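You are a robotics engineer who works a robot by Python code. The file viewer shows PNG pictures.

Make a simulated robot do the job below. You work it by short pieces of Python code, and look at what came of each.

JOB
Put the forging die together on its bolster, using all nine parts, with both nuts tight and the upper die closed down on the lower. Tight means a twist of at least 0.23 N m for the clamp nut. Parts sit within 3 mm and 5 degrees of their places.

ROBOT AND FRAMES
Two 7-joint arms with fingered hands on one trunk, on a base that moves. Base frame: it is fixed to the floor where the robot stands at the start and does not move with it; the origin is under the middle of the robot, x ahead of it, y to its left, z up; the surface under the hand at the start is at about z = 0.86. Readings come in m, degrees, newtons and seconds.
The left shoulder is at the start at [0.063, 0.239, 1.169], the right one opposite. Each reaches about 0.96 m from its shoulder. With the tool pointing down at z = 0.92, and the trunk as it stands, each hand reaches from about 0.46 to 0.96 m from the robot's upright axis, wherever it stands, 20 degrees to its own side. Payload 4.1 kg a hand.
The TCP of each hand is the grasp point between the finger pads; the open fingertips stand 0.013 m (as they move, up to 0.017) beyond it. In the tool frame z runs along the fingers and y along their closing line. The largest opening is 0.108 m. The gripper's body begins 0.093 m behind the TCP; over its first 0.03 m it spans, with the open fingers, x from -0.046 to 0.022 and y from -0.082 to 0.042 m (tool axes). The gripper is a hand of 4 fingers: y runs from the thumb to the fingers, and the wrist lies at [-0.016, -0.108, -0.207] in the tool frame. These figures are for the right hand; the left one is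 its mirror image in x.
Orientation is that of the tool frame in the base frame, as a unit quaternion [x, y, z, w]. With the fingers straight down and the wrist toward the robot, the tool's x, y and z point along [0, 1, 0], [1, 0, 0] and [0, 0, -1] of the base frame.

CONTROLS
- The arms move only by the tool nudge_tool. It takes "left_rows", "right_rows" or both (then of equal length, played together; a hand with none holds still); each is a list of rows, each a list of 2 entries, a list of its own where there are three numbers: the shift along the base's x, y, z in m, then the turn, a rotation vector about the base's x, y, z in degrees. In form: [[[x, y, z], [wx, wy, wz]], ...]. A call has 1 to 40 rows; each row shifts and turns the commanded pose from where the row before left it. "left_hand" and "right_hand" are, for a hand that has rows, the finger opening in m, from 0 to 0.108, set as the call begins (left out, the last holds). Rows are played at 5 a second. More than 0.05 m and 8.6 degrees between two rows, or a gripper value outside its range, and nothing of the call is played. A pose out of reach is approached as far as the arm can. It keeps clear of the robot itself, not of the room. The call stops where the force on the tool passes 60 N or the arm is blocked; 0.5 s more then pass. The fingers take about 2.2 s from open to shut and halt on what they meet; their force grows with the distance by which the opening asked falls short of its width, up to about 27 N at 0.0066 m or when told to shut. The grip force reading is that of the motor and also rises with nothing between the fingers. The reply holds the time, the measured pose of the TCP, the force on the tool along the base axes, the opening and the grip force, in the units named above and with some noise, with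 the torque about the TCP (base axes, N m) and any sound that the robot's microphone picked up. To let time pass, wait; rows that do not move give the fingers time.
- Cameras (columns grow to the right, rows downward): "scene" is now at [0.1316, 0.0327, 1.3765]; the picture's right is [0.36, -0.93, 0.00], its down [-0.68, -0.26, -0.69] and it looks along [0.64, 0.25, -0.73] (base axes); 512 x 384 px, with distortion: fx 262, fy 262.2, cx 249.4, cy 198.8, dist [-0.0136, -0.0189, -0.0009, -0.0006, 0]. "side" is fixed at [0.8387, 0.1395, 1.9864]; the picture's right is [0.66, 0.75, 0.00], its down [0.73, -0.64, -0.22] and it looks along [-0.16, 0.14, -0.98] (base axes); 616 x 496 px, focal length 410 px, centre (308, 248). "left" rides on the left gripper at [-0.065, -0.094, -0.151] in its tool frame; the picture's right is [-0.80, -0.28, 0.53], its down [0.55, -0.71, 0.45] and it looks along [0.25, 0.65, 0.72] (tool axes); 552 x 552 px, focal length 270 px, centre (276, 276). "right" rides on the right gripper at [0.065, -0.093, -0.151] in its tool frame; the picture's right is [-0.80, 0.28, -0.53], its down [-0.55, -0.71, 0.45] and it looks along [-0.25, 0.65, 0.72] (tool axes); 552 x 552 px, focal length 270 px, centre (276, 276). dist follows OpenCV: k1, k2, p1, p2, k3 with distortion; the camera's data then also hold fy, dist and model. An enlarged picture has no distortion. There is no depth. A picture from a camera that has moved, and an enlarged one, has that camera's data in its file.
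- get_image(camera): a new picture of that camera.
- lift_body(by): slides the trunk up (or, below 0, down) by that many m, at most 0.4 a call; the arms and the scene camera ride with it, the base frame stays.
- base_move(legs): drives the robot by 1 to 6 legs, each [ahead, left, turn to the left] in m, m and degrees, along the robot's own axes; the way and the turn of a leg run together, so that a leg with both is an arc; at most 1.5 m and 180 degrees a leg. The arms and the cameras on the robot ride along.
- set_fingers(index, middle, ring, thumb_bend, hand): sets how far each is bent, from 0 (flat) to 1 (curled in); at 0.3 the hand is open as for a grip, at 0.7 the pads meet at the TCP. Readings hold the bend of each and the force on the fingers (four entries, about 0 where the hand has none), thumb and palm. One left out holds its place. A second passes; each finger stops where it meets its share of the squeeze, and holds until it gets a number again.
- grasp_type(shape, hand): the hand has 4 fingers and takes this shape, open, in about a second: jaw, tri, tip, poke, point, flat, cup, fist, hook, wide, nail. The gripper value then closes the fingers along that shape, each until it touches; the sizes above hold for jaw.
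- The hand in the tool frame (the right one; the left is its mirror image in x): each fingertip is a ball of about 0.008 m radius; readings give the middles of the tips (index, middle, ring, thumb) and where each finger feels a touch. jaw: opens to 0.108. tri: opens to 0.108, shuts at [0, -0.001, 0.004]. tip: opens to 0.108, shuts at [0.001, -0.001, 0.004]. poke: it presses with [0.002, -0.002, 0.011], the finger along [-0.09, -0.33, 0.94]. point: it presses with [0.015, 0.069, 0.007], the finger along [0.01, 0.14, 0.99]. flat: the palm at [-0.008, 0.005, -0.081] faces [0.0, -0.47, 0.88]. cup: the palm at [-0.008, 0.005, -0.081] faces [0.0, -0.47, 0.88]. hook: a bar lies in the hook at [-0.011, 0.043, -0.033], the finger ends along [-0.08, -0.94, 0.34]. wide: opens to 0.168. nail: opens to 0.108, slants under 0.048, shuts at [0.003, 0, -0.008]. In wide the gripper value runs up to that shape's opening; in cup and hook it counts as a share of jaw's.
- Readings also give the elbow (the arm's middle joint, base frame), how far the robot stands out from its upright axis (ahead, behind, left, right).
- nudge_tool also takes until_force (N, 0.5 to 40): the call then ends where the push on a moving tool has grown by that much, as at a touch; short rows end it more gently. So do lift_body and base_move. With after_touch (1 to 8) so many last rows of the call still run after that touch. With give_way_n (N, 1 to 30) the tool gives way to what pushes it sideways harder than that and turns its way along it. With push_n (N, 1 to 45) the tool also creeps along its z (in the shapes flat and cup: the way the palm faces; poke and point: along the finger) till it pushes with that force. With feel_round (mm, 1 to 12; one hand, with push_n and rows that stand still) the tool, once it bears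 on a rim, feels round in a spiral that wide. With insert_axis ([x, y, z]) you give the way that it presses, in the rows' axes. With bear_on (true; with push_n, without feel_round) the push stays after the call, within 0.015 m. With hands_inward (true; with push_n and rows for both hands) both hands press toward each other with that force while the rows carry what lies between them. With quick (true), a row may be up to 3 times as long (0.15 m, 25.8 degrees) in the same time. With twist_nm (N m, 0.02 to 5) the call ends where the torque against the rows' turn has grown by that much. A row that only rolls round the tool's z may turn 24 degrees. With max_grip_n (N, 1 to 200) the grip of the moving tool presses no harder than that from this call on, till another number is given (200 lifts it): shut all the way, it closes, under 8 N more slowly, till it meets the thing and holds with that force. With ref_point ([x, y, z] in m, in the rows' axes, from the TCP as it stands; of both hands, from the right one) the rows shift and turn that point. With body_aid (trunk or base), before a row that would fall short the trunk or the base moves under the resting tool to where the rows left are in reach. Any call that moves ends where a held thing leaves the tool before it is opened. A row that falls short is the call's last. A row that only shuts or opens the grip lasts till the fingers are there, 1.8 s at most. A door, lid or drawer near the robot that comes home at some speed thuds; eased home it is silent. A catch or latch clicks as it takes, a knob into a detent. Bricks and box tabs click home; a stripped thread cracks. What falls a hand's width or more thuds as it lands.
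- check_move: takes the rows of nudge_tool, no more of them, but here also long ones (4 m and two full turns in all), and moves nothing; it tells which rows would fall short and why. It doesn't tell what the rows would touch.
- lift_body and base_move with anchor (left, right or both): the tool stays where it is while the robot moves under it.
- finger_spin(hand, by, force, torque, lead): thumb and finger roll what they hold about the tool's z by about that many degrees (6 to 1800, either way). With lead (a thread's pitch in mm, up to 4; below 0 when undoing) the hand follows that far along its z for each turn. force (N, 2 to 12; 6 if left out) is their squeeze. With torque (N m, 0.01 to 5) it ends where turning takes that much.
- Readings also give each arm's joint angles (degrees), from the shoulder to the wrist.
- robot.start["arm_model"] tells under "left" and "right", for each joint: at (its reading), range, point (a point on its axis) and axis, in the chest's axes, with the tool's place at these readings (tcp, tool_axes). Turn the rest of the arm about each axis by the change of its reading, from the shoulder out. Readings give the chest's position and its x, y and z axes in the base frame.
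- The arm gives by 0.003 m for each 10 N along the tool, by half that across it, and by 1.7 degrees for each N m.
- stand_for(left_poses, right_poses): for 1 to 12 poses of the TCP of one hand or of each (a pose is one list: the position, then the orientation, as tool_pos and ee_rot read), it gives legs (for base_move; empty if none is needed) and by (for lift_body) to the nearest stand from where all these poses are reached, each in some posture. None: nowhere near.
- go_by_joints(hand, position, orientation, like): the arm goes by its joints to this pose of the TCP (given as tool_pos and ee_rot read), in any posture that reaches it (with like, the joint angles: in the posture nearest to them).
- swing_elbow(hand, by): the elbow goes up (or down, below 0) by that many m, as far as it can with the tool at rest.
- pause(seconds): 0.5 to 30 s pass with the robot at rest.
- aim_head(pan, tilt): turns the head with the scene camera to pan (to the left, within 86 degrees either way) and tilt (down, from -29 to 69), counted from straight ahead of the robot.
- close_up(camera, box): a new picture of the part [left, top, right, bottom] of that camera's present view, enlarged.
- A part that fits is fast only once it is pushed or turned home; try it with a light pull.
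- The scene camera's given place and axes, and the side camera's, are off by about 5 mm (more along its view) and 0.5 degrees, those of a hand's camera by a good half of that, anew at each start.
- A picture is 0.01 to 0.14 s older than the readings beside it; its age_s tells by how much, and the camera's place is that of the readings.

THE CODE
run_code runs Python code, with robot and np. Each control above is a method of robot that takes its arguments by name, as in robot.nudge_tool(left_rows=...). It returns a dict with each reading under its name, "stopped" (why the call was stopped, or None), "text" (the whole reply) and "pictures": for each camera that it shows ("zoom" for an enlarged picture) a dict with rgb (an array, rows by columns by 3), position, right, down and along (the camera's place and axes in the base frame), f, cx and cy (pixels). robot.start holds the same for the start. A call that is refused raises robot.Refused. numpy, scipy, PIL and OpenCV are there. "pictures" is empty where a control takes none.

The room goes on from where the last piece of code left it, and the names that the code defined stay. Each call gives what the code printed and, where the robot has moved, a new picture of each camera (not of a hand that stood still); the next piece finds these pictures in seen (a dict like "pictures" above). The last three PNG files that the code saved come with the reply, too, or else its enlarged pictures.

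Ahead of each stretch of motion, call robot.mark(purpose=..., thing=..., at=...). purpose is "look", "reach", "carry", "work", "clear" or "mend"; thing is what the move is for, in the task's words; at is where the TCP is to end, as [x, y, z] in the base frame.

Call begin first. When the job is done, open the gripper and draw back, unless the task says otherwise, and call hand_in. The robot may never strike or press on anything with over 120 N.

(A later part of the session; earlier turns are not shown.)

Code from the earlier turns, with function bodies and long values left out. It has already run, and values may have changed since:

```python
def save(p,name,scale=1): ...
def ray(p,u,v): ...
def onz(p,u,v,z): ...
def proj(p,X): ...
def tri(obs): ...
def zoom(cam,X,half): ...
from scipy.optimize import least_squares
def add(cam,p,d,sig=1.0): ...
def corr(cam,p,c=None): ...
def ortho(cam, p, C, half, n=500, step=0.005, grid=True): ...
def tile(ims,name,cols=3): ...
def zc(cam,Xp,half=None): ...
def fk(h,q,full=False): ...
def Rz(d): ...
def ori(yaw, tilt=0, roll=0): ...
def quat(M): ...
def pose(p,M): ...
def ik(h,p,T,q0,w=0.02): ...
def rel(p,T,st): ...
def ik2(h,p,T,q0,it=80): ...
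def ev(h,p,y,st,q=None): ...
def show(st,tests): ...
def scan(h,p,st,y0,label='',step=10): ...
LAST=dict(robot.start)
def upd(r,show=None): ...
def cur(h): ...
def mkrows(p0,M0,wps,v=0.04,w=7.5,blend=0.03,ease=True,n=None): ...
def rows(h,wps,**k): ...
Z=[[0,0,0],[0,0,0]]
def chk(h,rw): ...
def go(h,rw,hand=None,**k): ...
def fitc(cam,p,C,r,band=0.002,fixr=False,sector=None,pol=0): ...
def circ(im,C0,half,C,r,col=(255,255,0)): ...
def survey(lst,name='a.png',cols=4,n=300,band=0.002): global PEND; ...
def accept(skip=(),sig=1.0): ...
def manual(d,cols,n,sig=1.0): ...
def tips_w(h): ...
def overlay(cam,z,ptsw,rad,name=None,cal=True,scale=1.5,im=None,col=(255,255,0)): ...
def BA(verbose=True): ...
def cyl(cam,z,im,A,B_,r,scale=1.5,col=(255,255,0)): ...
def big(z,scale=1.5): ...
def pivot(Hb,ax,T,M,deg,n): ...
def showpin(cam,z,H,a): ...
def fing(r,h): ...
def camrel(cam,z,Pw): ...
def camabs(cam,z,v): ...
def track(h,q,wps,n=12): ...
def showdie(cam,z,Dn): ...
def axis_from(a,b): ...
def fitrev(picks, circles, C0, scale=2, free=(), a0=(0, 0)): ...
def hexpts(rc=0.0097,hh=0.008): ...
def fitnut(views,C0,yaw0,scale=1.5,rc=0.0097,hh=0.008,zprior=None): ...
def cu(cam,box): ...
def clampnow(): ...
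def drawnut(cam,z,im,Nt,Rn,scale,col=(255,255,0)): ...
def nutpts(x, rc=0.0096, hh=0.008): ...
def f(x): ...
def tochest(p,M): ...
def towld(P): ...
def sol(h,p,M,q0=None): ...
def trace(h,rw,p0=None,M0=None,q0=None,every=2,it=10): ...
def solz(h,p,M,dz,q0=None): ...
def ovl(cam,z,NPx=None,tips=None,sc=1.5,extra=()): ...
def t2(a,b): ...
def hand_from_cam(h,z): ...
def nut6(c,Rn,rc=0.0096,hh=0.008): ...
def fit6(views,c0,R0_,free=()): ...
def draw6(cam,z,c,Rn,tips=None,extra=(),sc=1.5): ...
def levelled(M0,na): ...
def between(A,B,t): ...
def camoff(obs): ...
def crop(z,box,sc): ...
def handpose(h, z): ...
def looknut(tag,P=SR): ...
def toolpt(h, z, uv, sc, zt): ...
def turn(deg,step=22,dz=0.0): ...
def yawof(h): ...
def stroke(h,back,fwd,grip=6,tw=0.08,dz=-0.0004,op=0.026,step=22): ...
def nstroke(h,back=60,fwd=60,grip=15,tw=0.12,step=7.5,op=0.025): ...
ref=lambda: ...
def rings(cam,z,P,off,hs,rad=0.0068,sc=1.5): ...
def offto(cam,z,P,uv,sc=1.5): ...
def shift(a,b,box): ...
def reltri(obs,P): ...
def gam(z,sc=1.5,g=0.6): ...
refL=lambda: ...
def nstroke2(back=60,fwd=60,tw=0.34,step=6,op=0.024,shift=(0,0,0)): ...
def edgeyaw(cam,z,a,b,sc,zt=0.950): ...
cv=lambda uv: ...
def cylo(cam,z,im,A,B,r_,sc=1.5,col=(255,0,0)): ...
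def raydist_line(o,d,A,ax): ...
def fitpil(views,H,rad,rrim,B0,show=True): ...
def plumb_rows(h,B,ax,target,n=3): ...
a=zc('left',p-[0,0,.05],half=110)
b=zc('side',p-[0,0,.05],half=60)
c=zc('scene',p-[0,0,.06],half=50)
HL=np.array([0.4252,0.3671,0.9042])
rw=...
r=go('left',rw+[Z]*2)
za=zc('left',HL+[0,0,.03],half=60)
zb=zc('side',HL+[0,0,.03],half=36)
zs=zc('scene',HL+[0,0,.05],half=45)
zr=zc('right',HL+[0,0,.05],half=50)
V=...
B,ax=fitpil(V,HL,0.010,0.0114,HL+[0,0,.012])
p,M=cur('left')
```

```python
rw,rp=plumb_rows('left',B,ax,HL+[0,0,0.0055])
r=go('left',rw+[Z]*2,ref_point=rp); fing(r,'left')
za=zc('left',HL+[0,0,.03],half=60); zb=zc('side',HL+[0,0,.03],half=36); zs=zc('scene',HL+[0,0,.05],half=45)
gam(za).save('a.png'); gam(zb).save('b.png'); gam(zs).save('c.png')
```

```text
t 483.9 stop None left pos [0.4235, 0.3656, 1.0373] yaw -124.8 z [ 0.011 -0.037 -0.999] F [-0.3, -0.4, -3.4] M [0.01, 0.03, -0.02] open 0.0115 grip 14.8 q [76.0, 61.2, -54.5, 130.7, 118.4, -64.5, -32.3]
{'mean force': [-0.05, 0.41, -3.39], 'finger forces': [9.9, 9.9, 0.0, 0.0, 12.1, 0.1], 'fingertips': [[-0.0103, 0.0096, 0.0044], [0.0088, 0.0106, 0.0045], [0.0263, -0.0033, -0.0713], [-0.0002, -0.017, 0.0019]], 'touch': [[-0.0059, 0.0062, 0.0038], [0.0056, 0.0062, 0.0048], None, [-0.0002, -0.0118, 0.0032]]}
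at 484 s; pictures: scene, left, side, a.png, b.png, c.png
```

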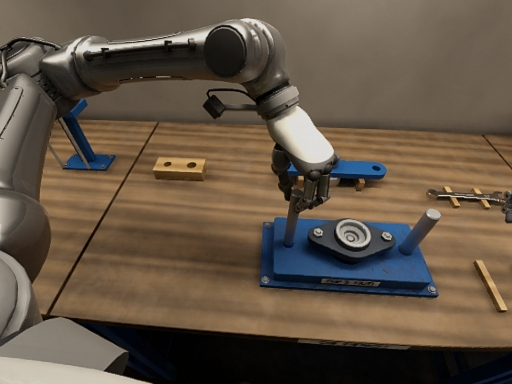

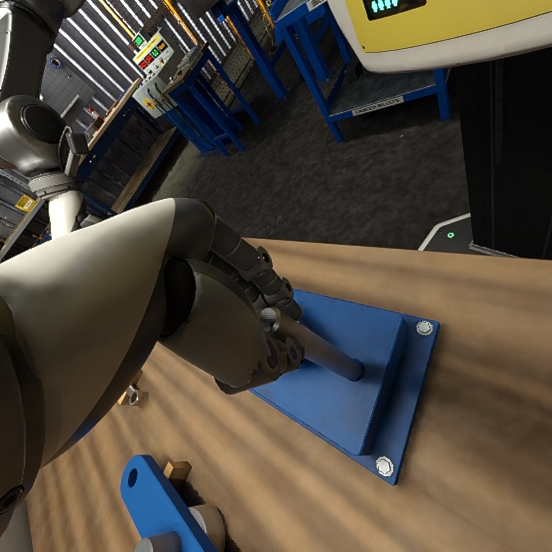

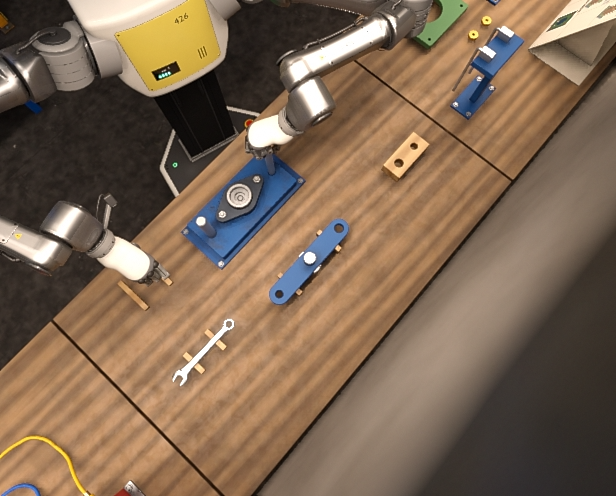

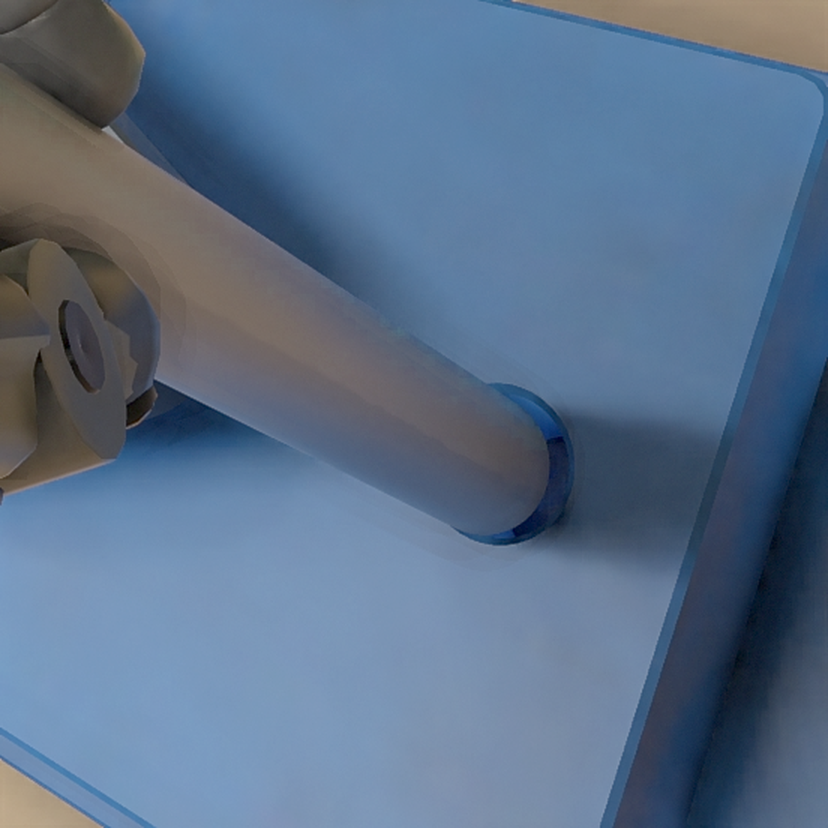

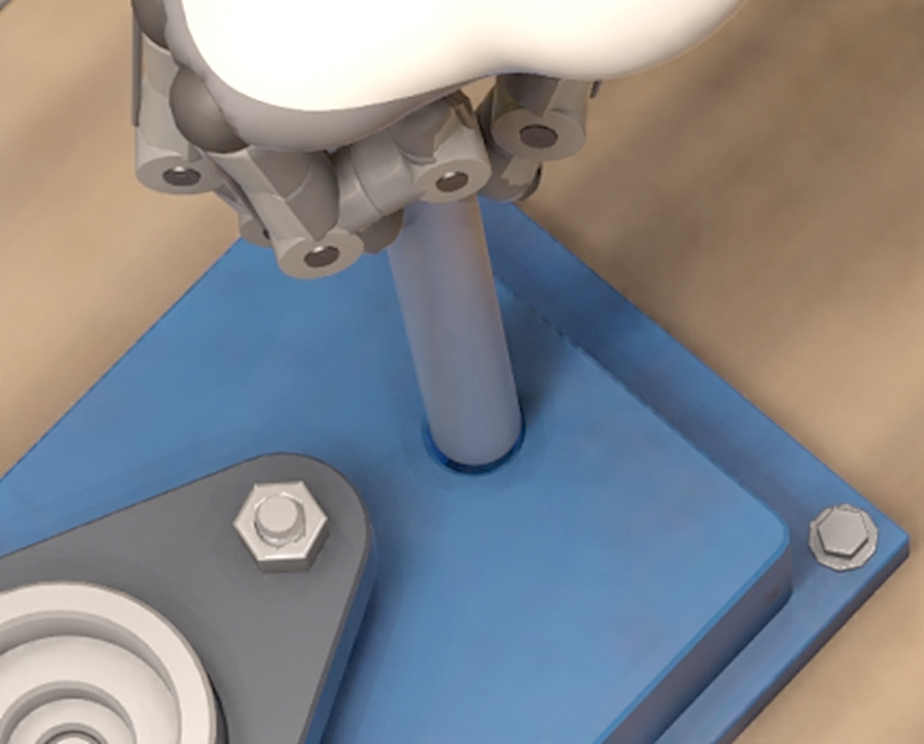

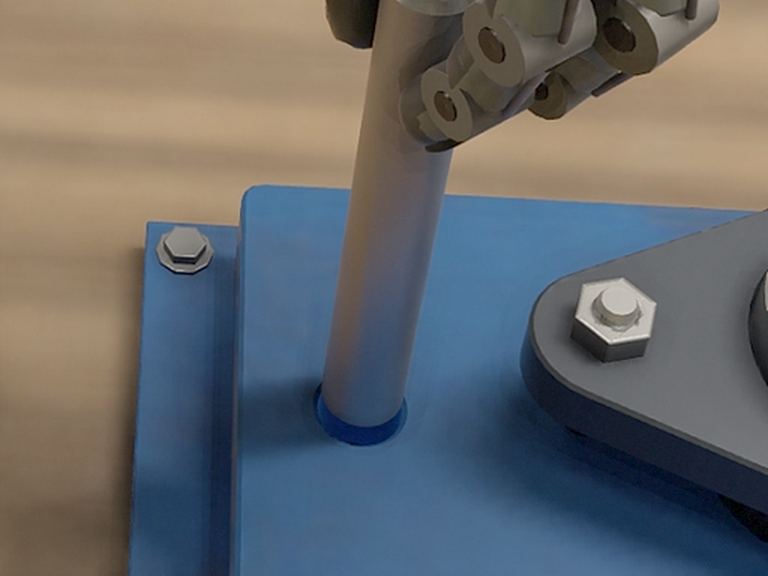

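```python
robot.mark(purpose='carry',thing='small guide pillar',at=[0.4235,0.3656,1.003])
rw=[[[0,0,-0.002],[0,0,0]]]*4+[[[0,0,-0.004],[0,0,0]]]*5+[[[0,0,-0.002],[0,0,0]]]*5
r=go('left',rw,until_force=5); fing(r,'left')
za=zc('left',HL+[0,0,.03],half=90); zb=zc('side',HL+[0,0,.03],half=36); zs=zc('scene',HL+[0,0,.06],half=60)
tile([gam(za,1),gam(zb,1),gam(zs,1)],'a.png')
```

```text
t 487.4 stop stopped in row 14 (left hand): the force on the tool changed by as much as was asked; the commanded pose now lies on the row's line, as far along as the tool got left pos [0.4224, 0.3661, 1.0022] yaw -124.8 z [ 0.011 -0.037 -0.999] F [-0.2, -0.3, -2.6] M [0.0, 0.03, -0.01] open 0.0104 grip 15.2 q [73.3, 60.5, -57.5, 131.7, 113.9, -62.2, -33.1]
{'finger forces': [7.6, 7.2, 0.1, 0.1, 12.1, 0.1], 'fingertips': [[-0.0114, 0.0099, 0.0041], [0.0096, 0.0095, 0.0035], [0.0263, -0.0033, -0.0713], [0.0006, -0.0174, 0.0035]], 'touch': [[-0.0071, 0.0064, 0.0048], [0.0059, 0.0067, 0.0043], None, [0.0, -0.0112, 0.0027]]}
at 487 s; pictures: scene, left, side, a.png
```

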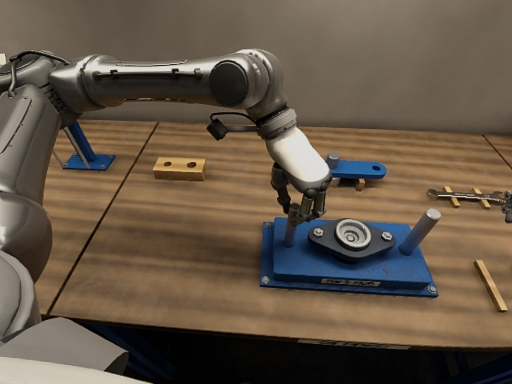

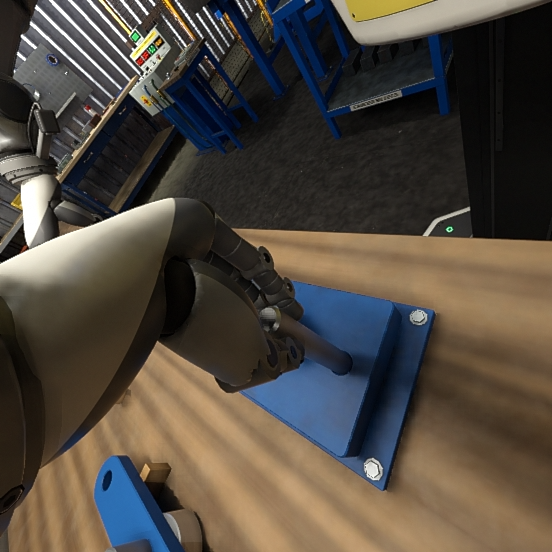

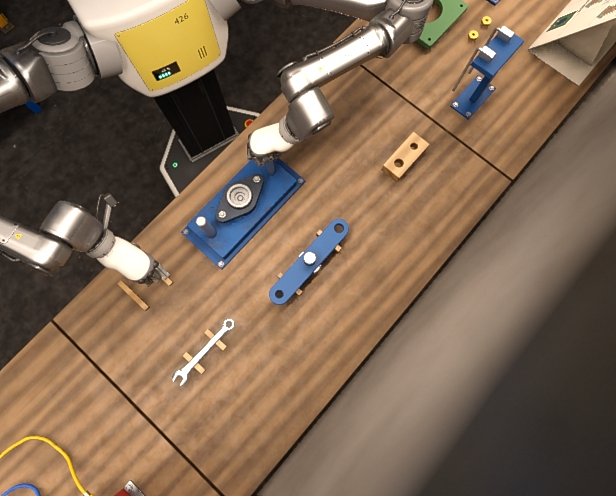

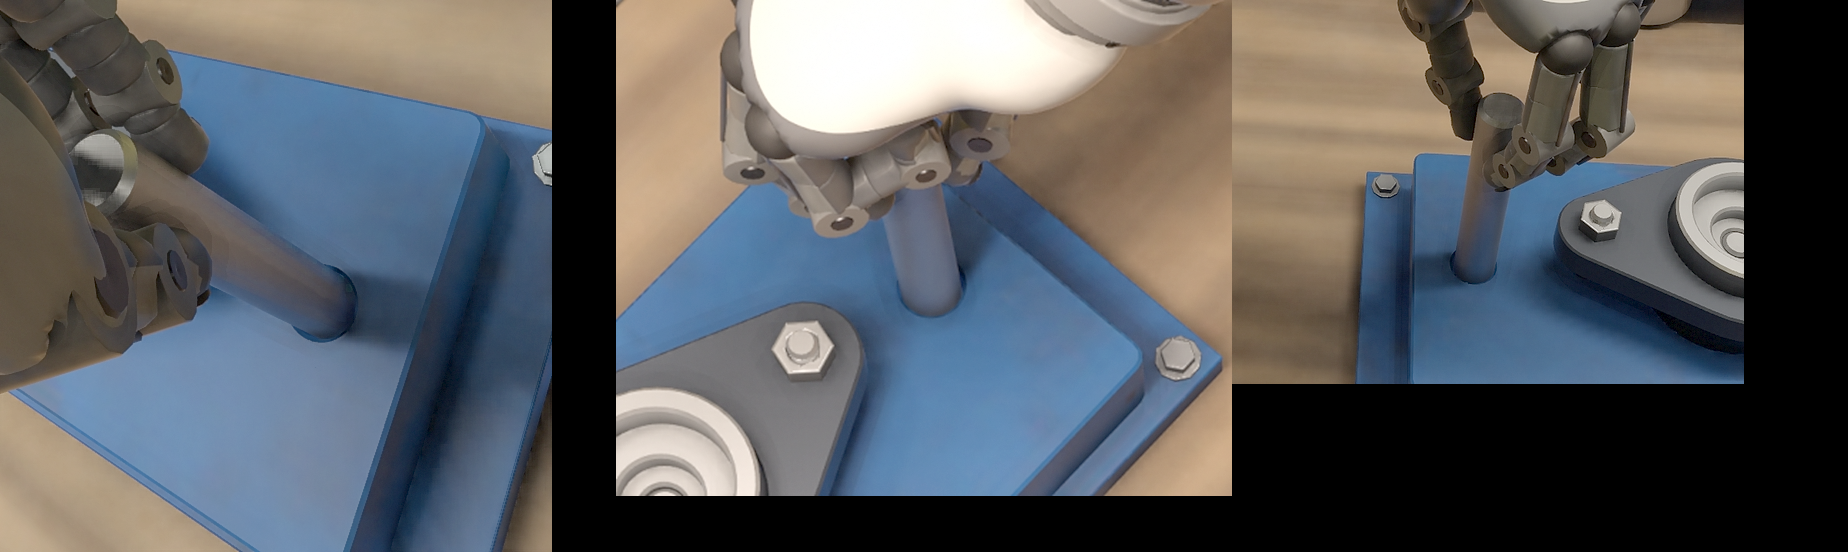

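```python
robot.mark(purpose='work',thing='small guide pillar',at=[0.4224,0.3661,0.997])
r=go('left',[[[0,0,-0.002],[0,0,0]]]*4+[Z]*3); fing(r,'left'); print(r['text'])
za=zc('left',HL+[0,0,.03],half=90); zb=zc('side',HL+[0,0,.03],half=36); zs=zc('scene',HL+[0,0,.06],half=60)
tile([gam(za,1),gam(zb,1),gam(zs,1)],'a.png')
```

```text
t 489.3 stop None left pos [0.424, 0.3653, 1.0004] yaw -124.7 z [ 0.017 -0.041 -0.999] F [-0.9, -0.6, 12.4] M [0.01, 0.0, -0.05] open 0.012 grip 15.1 q [72.8, 60.4, -57.6, 131.4, 113.6, -62.1, -33.5]
{'mean force': [-0.96, 0.02, 12.2], 'finger forces': [10.9, 10.4, 0.0, 0.0, 13.1, 0.1], 'fingertips': [[-0.009, 0.0099, 0.0041], [0.0103, 0.0086, 0.004], [0.0263, -0.0033, -0.0713], [0.0002, -0.0174, 0.002]], 'touch': [[-0.0062, 0.0063, 0.0043], [0.0053, 0.0058, 0.0048], None, [0.0, -0.0121, 0.0023]]}
t: 489.3
left_tool_pos: [0.424, 0.3653, 1.0004]
left_ee_rot: [0.954, -0.298, 0.014, 0.017]
left_wrist_force: [-0.9, -0.6, 12.4]
left_mean force: [-0.96, 0.02, 12.2]
left_moment: [0.01, 0.0, -0.05]
left_opening: 0.012
left_grasp_force: 15.1
left_shape: tri
left_bend: [0.68, 0.69, 1.0, 0.61]
left_finger forces: [10.9, 10.4, 0.0, 0.0, 13.1, 0.1]
left_fingertips: [[-0.009, 0.0099, 0.0041], [0.0103, 0.0086, 0.004], [0.0263, -0.0033, -0.0713], [0.0002, -0.0174, 0.002]]
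left_touch: [[-0.0062, 0.0063, 0.0043], [0.0053, 0.0058, 0.0048], -, [0.0, -0.0121, 0.0023]]
left_joint angles: [72.8, 60.4, -57.6, 131.4, 113.6, -62.1, -33.5]
left_elbow: [0.4348, 0.7935, 1.1886]
right_tool_pos: [0.4614, -0.0294, 0.9984]
right_ee_rot: [0.62, 0.784, 0.001, 0.002]
right_wrist_force: [-0.3, 0.0, 0.3]
right_mean force: [0.05, 0.23, 0.32]
right_moment: [0.03, -0.01, -0.02]
right_opening: 0.027
right_grasp_force: 0.0
right_shape: nail
right_bend: [0.68, 0.93, 0.95, 0.29]
right_finger forces: [0.0, 0.1, 0.1, 0.0, 0.0, 0.0]
right_fingertips: [[0.0016, 0.0222, -0.007], [-0.0105, -0.0037, -0.0507], [-0.0264, -0.0064, -0.0598], [-0.0005, -0.0217, -0.0087]]
right_joint angles: [103.6, 93.2, -111.5, 114.2, -88.1, 34.8, -161.5]
right_elbow: [0.0887, -0.2267, 1.3202]
left joints allow a turn about the tool's z of: [170.0, -30.0]
trunk travel left (down, up): [-0.676, 0.264]
robot x, y, heading: [-0.0228, 0.3794, -9.8]
stands out: [0.606, 0.289, 0.558, 0.659]
chest position: [-0.0208, 0.3747, 1.1698]
chest axes: [[0.9855, -0.1699, -0.0026], [0.1699, 0.9855, 0.0009], [0.0024, -0.0014, 1.0]]
head pan, tilt: [21.2, 46.3]
at 489 s; pictures: scene, side, a.png
```

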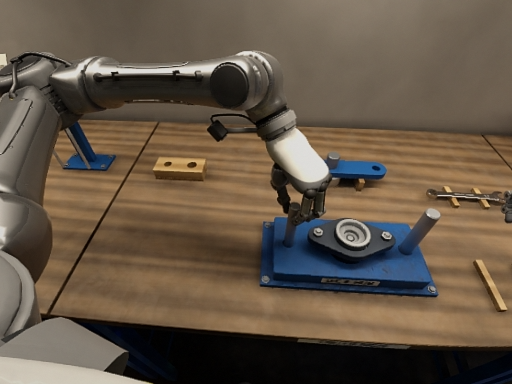

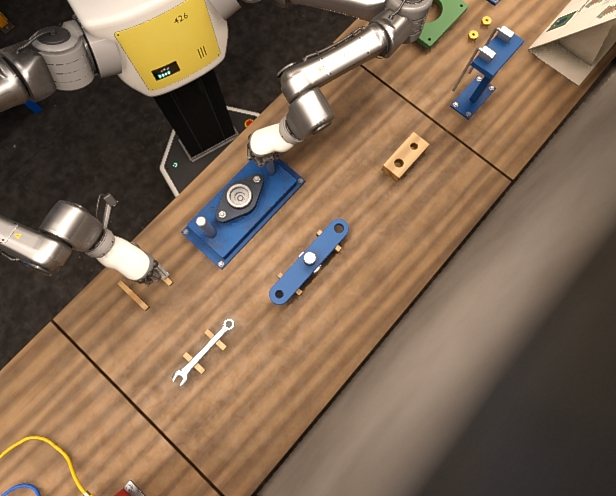

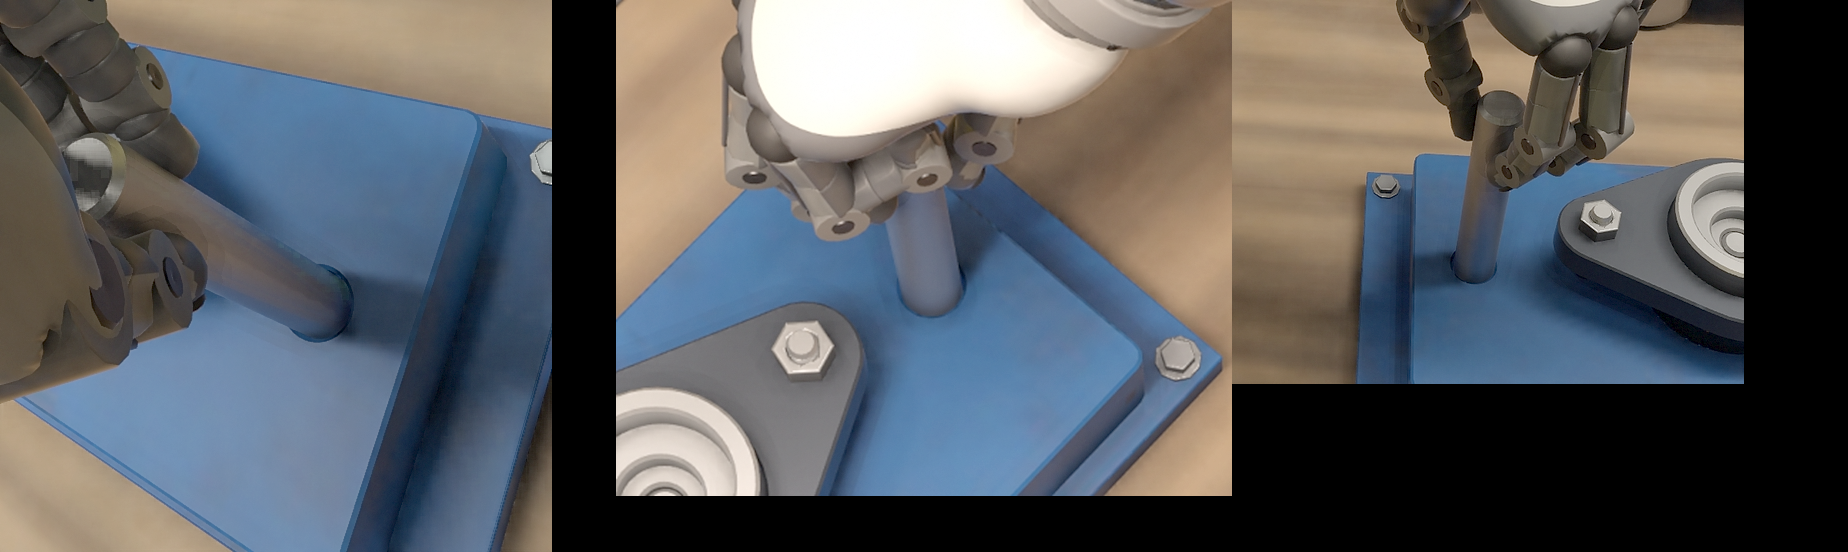

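```python
r=go('left',[[[0,0,-0.002],[0,0,0]]]*3+[Z]*3); fing(r,'left')
za2=zc('left',HL+[0,0,.03],half=90); zs2=zc('scene',HL+[0,0,.06],half=60)
tile([gam(za2,1),gam(zs,1),gam(zs2,1)],'a.png')
```

```text
t 491.0 stop None left pos [0.4236, 0.3649, 0.9929] yaw -124.8 z [ 0.015 -0.038 -0.999] F [0.0, -0.6, 12.5] M [-0.06, 0.0, 0.02] open 0.0121 grip 14.9 q [72.3, 60.3, -58.0, 131.6, 112.7, -61.8, -33.5]
{'mean force': [-0.5, -0.63, 12.91], 'finger forces': [10.7, 9.7, 0.1, 0.1, 14.5, 0.0], 'fingertips': [[-0.009, 0.0099, 0.0041], [0.0103, 0.0086, 0.004], [0.0263, -0.0033, -0.0713], [0.0002, -0.0174, 0.002]], 'touch': [[-0.0058, 0.0063, 0.0044], [0.0065, 0.0065, 0.0045], None, [0.0004, -0.0125, 0.0016]]}
at 491 s; pictures: scene, left, side, a.png
```

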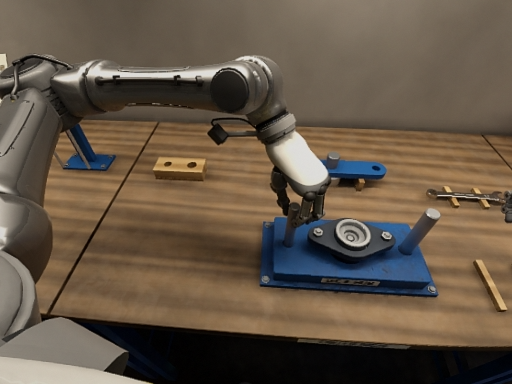

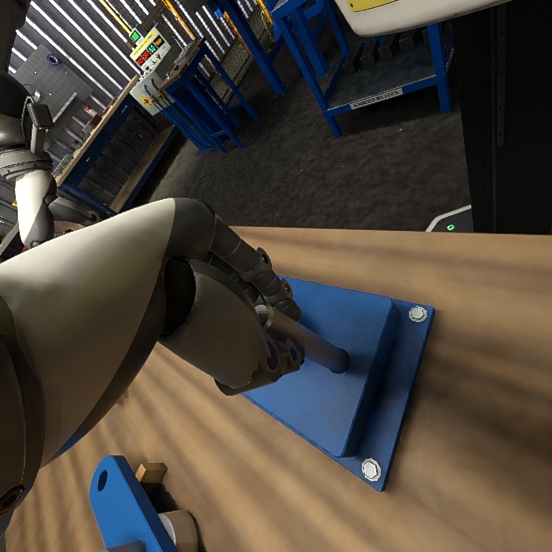

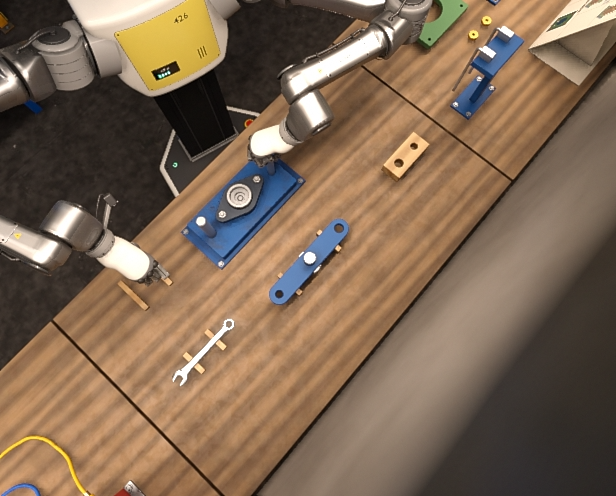

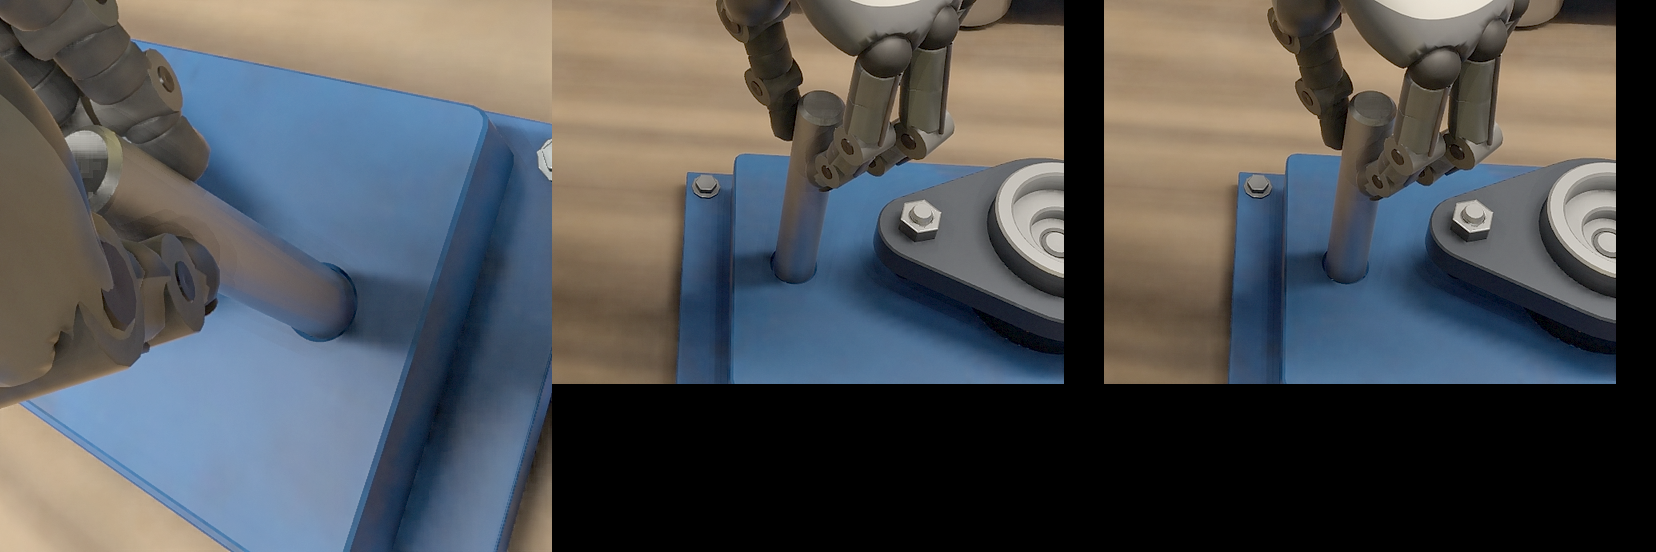

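```python
UC=np.array([0.688,0.278,0.90])
ur=zc('right',UC,half=50); ul=zc('left',UC,half=90); us=zc('side',UC,half=52)
gam(ur).save('a.png'); gam(ul).save('b.png'); gam(us).save('c.png')
for z in (ur,ul): print(np.round(z['position'],3))
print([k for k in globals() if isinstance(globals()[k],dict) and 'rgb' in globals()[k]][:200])
```

```text
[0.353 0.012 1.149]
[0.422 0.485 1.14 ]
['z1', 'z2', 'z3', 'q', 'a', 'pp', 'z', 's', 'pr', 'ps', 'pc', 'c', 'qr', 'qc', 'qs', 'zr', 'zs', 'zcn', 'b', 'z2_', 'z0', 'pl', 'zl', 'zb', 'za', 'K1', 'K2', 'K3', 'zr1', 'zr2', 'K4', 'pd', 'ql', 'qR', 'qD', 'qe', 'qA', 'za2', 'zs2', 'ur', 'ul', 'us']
at 491 s; pictures: a.png, b.png, c.png
```

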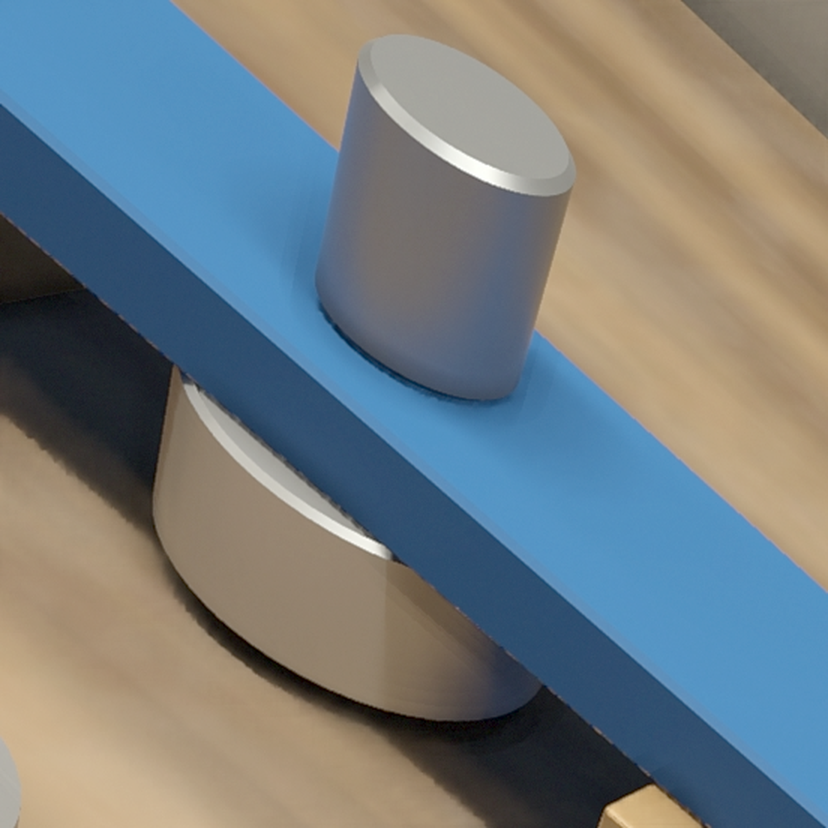

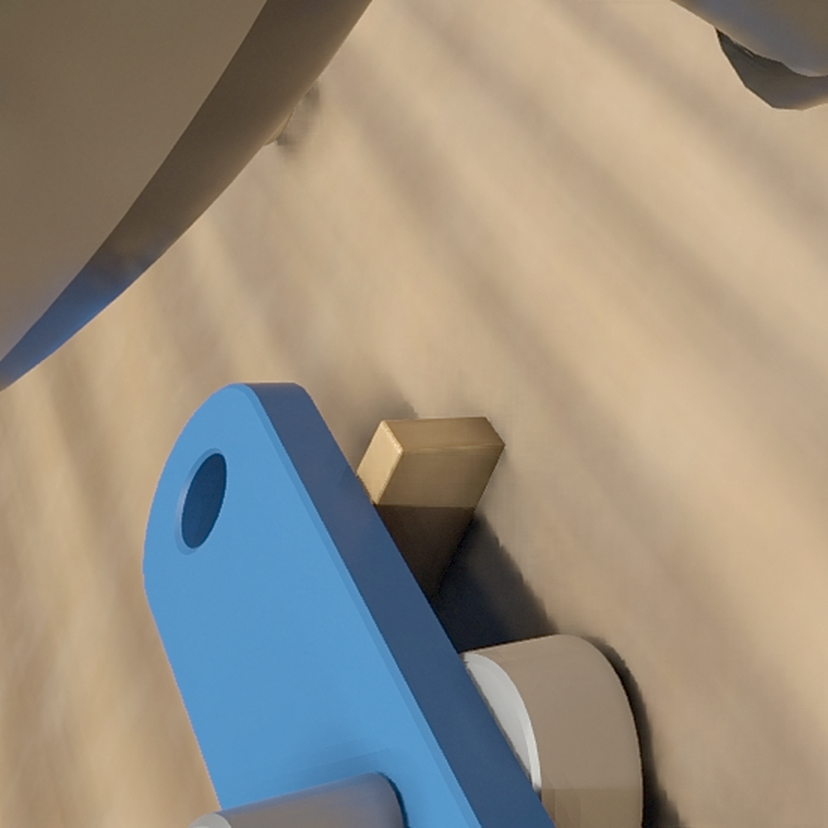

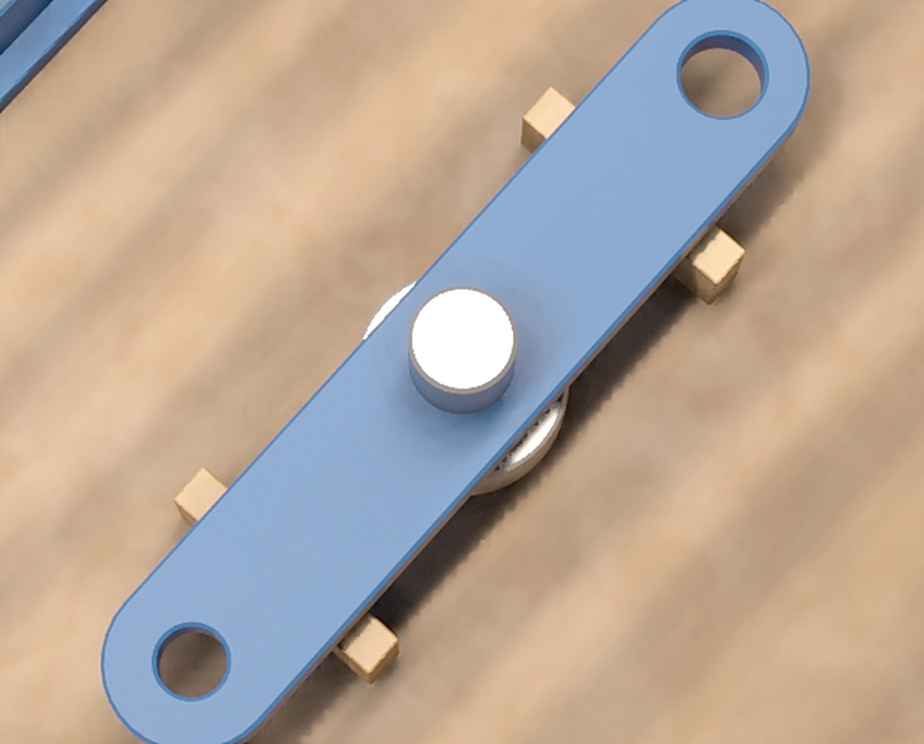

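```python
qr_,ql_,qs_=corr('right',ur),corr('left',ul),corr('side',us)
def rr(q,pts): return [ray(q,u/1.5,v/1.5) for u,v in pts]
def circ(q,pts,c,rad):
    return [(np.linalg.norm((o+d*(c[2]-o[2])/d[2]-c)[:2])-rad)*1000*abs(d[2])**.5 for o,d in rr(q,pts)]
def lin(q,pts,A,a,rad=0): return [(raydist_line(o,d,A,a)-rad)*1000 for o,d in rr(q,pts)]
def slin(q,pts,A,a):
    out=[]
    for o,d in rr(q,pts):
        n=np.cross(d,a); n/=np.linalg.norm(n); out.append((o-A)@n*1000)
    return out
up=np.array([0,0,1.])
def fu(x):
    cx,cy,yw,hw,zt,zb_,rp,zp,rs,zs_,hb,hs,L=x[:13]; offr=np.r_[x[13:15],0]; offl=np.r_[x[15:17],0]
    a=np.array([-np.sin(yw),np.cos(yw),0]); n=np.array([np.cos(yw),np.sin(yw),0]); r=[]
    C=lambda z,o=0: np.array([cx,cy,z])+o
    # side
    r+=circ(qs_,[(409,342),(425,303),(463,287),(500,302),(518,342),(500,382),(463,395),(425,381)],C(zs_-0.0015),rs)
    r+=circ(qs_,[(677,75),(691,42),(722,30),(755,43),(769,75),(755,108),(722,120),(690,106)],C(zt,a*L),hb)
    r+=circ(qs_,[(152,662),(164,633),(191,622),(220,634),(231,662),(219,690),(191,702),(163,690)],C(zt,-a*L),hs)
    r+=slin(qs_,[(130,600),(300,413),(500,190),(655,20)],C(zt-.001,-n*hw),a)
    r+=circ(qs_,[(364,338),(385,303),(412,283)],C(zb_-0.0015),rp)
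    r+=circ(qs_,[(475,494),(520,482),(552,450)],C(zp+0.0015),rp)
    r+=circ(qs_,[(102,665),(112,622),(810,70),(795,27)],C(zt-.001,0*a),1)[:0]
    r+=circ(qs_,[(102,665),(112,622),(115,718)],C(zt-.001,-a*L),hw)+circ(qs_,[(810,70),(795,27)],C(zt-.001,a*L),hw)
    # right
    r+=circ(qr_,[(357,63),(375,103),(420,150),(480,183),(535,195),(574,180)],C(zs_-0.0015,offr),rs)
    r+=lin(qr_,[(352,85),(320,265),(570,195),(522,375)],C(0,offr),up,rs)
    r+=lin(qr_,[(172,372),(155,485)],C(0,offr),up,rp)
    r+=circ(qr_,[(155,525),(190,590),(260,655),(350,702),(440,721),(500,714),(538,690)],C(zp+0.0015,offr),rp)
    r+=circ(qr_,[(184,388),(215,440),(280,500),(340,538),(385,558)],C(zb_-0.0015,offr),rp)
    r+=slin(qr_,[(0,213),(170,364),(545,685),(700,817)],C(zb_+.001,-n*hw+offr),a)
    r+=slin(qr_,[(0,104),(300,368),(600,630),(825,826)],C(zt-.001,-n*hw+offr),a)
    r+=slin(qr_,[(173,0),(335,150),(537,331),(827,593)],C(zt-.001,n*hw+offr),a)
    # left
    r+=slin(ql_,[(330,425),(400,545),(462,652),(553,825)],C(zb_+.001,-n*hw+offl),a)
    r+=slin(ql_,[(290,455),(380,635),(478,826)],C(zt-.001,-n*hw+offl),a)
    r+=slin(ql_,[(150,600),(185,705),(221,808)],C(zt-.001,n*hw+offl),a)
    r+=circ(ql_,[(575,636),(608,662),(632,715),(642,775),(643,820)],C(zp+0.0015,offl),rp)
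    r+=circ(ql_,[(480,655),(510,680),(533,735),(541,788)],C(zb_-0.0015,offl),rp)
    r+=lin(ql_,[(470,651),(540,636)],C(0,offl),up,rp)
    r+=list(x[13:17]*1000*0.5)
    return np.array(r)
s=least_squares(fu,[0.688,0.278,0.12,0.026,0.912,0.896,0.032,0.866,0.0155,0.949,0.0135,0.0115,0.12,0,0,0,0],x_scale=1e-3)
print(dict(zip('cx cy yaw hw zt zb rp zp rs zs hb hs L'.split(),np.round(s.x,4))),np.round(s.x[13:]*1000,1),'rms',np.sqrt(np.mean(s.fun**2)),np.degrees(s.x[2]))
print(np.round(s.fun,1))
cx,cy,yw,hw,zt,zb_,rp,zp,rs,zs_,hb,hs,L=s.x[:13]
Vp=(2*L*2*hw+np.pi*(hw**2-(hb-.001)**2-(hs-.001)**2))*(zt-zb_); Vk=np.pi*rp**2*(zb_-zp); Vs=np.pi*rs**2*(zs_-zt)
print(Vp*1e6,Vk*1e6,Vs*1e6,(Vp+Vk+Vs)*7850*9.81, 'com z',(Vp*(zt+zb_)+Vk*(zb_+zp)+Vs*(zs_+zt))/2/(Vp+Vk+Vs))
UD=s.x.copy()
```

```text
{'cx': np.float64(0.6881), 'cy': np.float64(0.2783), 'yaw': np.float64(0.1219), 'hw': np.float64(0.0271), 'zt': np.float64(0.9128), 'zb': np.float64(0.8947), 'rp': np.float64(0.0328), 'zp': np.float64(0.8638), 'rs': np.float64(0.0159), 'zs': np.float64(0.9491), 'hb': np.float64(0.0142), 'hs': np.float64(0.0117), 'L': np.float64(0.1199)} [-1.3  1.6 -0.4 -0.6] rms 0.32459024374215495 6.983369221418026
[-0.1 -0.   0.1 -0.2 -0.1  0.1  0.   0.3  0.   0.2  0.2  0.  -0.3 -0.2 -0.1  0.   0.2  0.5  0.3 -0.  -0.3 -0.4 -0.2 -0.   0.7  0.6 -0.2 -0.2 -0.5 -0.  -0.
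 -0.5  0.8  0.7 -0.5 -0.3  0.6 -0.5  0.1  0.  -0.1  0.5 -0.  -0.6  0.   0.1 -0.4  0.   0.3  0.3  0.1 -0.  -0.   0.4  0.4 -0.2 -0.5 -0.   0.   0.2  0.1  0.
 -0.3  0.1 -0.4  0.1  0.4 -0.3 -0.4 -0.3 -0.2  0.8  0.2  0.3  0.2 -0.2 -0.5 -0.7  0.4 -0.3  0.2  0.3 -0.5 -0.1 -0.1 -0.1 -0.4 -0.3 -0.1  0.2 -0.2 -0.3 -0.2
 -0.1 -0.   0.3 -0.7  0.8 -0.2 -0.3]
260.06713700099033 104.43430301381717 28.89836673514401 30.29512901810364 com z 0.8992495669900018
at 491 s; pictures: none, as the robot has not moved
```

```python
import time
def chestT(bx,by,hd,cz): 
    C=Rz(hd).T; return C,np.array([bx+0.002,by-0.004,cz])
def ikw(h,p,M,q0,ch,it=40):
    C,c=ch; q,e,m=ik2(h,C@(np.array(p)-c),C@M,q0,it); P=c+fk(h,q,True)[2]@C
    return q,e,m,P
ch0=chestT(-0.0228,0.3794,-9.8,1.1698)
qL=np.array(LAST['left_joint angles']); qR_=np.array(LAST['right_joint angles'])
t0=time.time()
def scan(h,p,q0,y0,ch,lo,hi):
    out={}
    for sg,lim in ((1,hi),(-1,lo)):
        q=q0.copy()
        for y in np.arange(y0,lim+sg,15*sg):
            q,e,m,P=ikw(h,p,ori(y),q,ch,60 if y==y0 else 25); out[int(y)]=(e,m,q.copy())
    return out
for nm,p in (('pick',[0.688,0.278,0.90]),('mid',[0.56,0.26,1.04]),('place',[0.44,0.248,1.0])):
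    for h,q0,y0,lo,hi in (('left',qL,-83,-218,67),('right',qR_,7,-53,232)):
        o=scan(h,p,q0,y0,ch0,lo,hi)
        print(nm,h,' '.join('%d:%s'%(y,('%d'%o[y][1] if o[y][0]<1 else 'x%d'%o[y][0])) for y in sorted(o)))
print(time.time()-t0)
```

```text
pick left -218:x26 -203:x24 -188:x32 -173:x31 -158:x21 -143:x2 -128:27 -113:39 -98:50 -83:60 -68:54 -53:49 -38:47 -23:44 -8:34 7:26 22:21 37:20 52:21 67:21
pick right -53:34 -38:41 -23:47 -8:49 7:48 22:23 37:x11 52:x59 67:x103 82:x177 97:x317 112:x369 127:x375 142:x483 157:x566 172:x533 187:x505 202:x484 217:x460 232:x434
mid left -218:7 -203:8 -188:11 -173:15 -158:20 -143:27 -128:35 -113:45 -98:38 -83:31 -68:26 -53:23 -38:22 -23:21 -8:22 7:25 22:25 37:26 52:19 67:15
mid right -53:28 -38:33 -23:39 -8:41 7:41 22:39 37:14 52:x15 67:x51 82:x82 97:x112 112:x141 127:x175 142:x255 157:x296 172:x365 187:x490 202:x467 217:x455 232:x435
place left -218:17 -203:18 -188:21 -173:25 -158:32 -143:35 -128:28 -113:22 -98:16 -83:11 -68:8 -53:6 -38:6 -23:6 -8:7 7:10 22:15 37:8 52:13 67:13
place right -53:28 -38:25 -23:20 -8:17 7:16 22:17 37:20 52:9 67:x26 82:x58 97:x84 112:x107 127:x130 142:x153 157:x181 172:x214 187:x270 202:x431 217:13 232:20
2.3780689239501953
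at 491 s; pictures: none, as the robot has not moved
```

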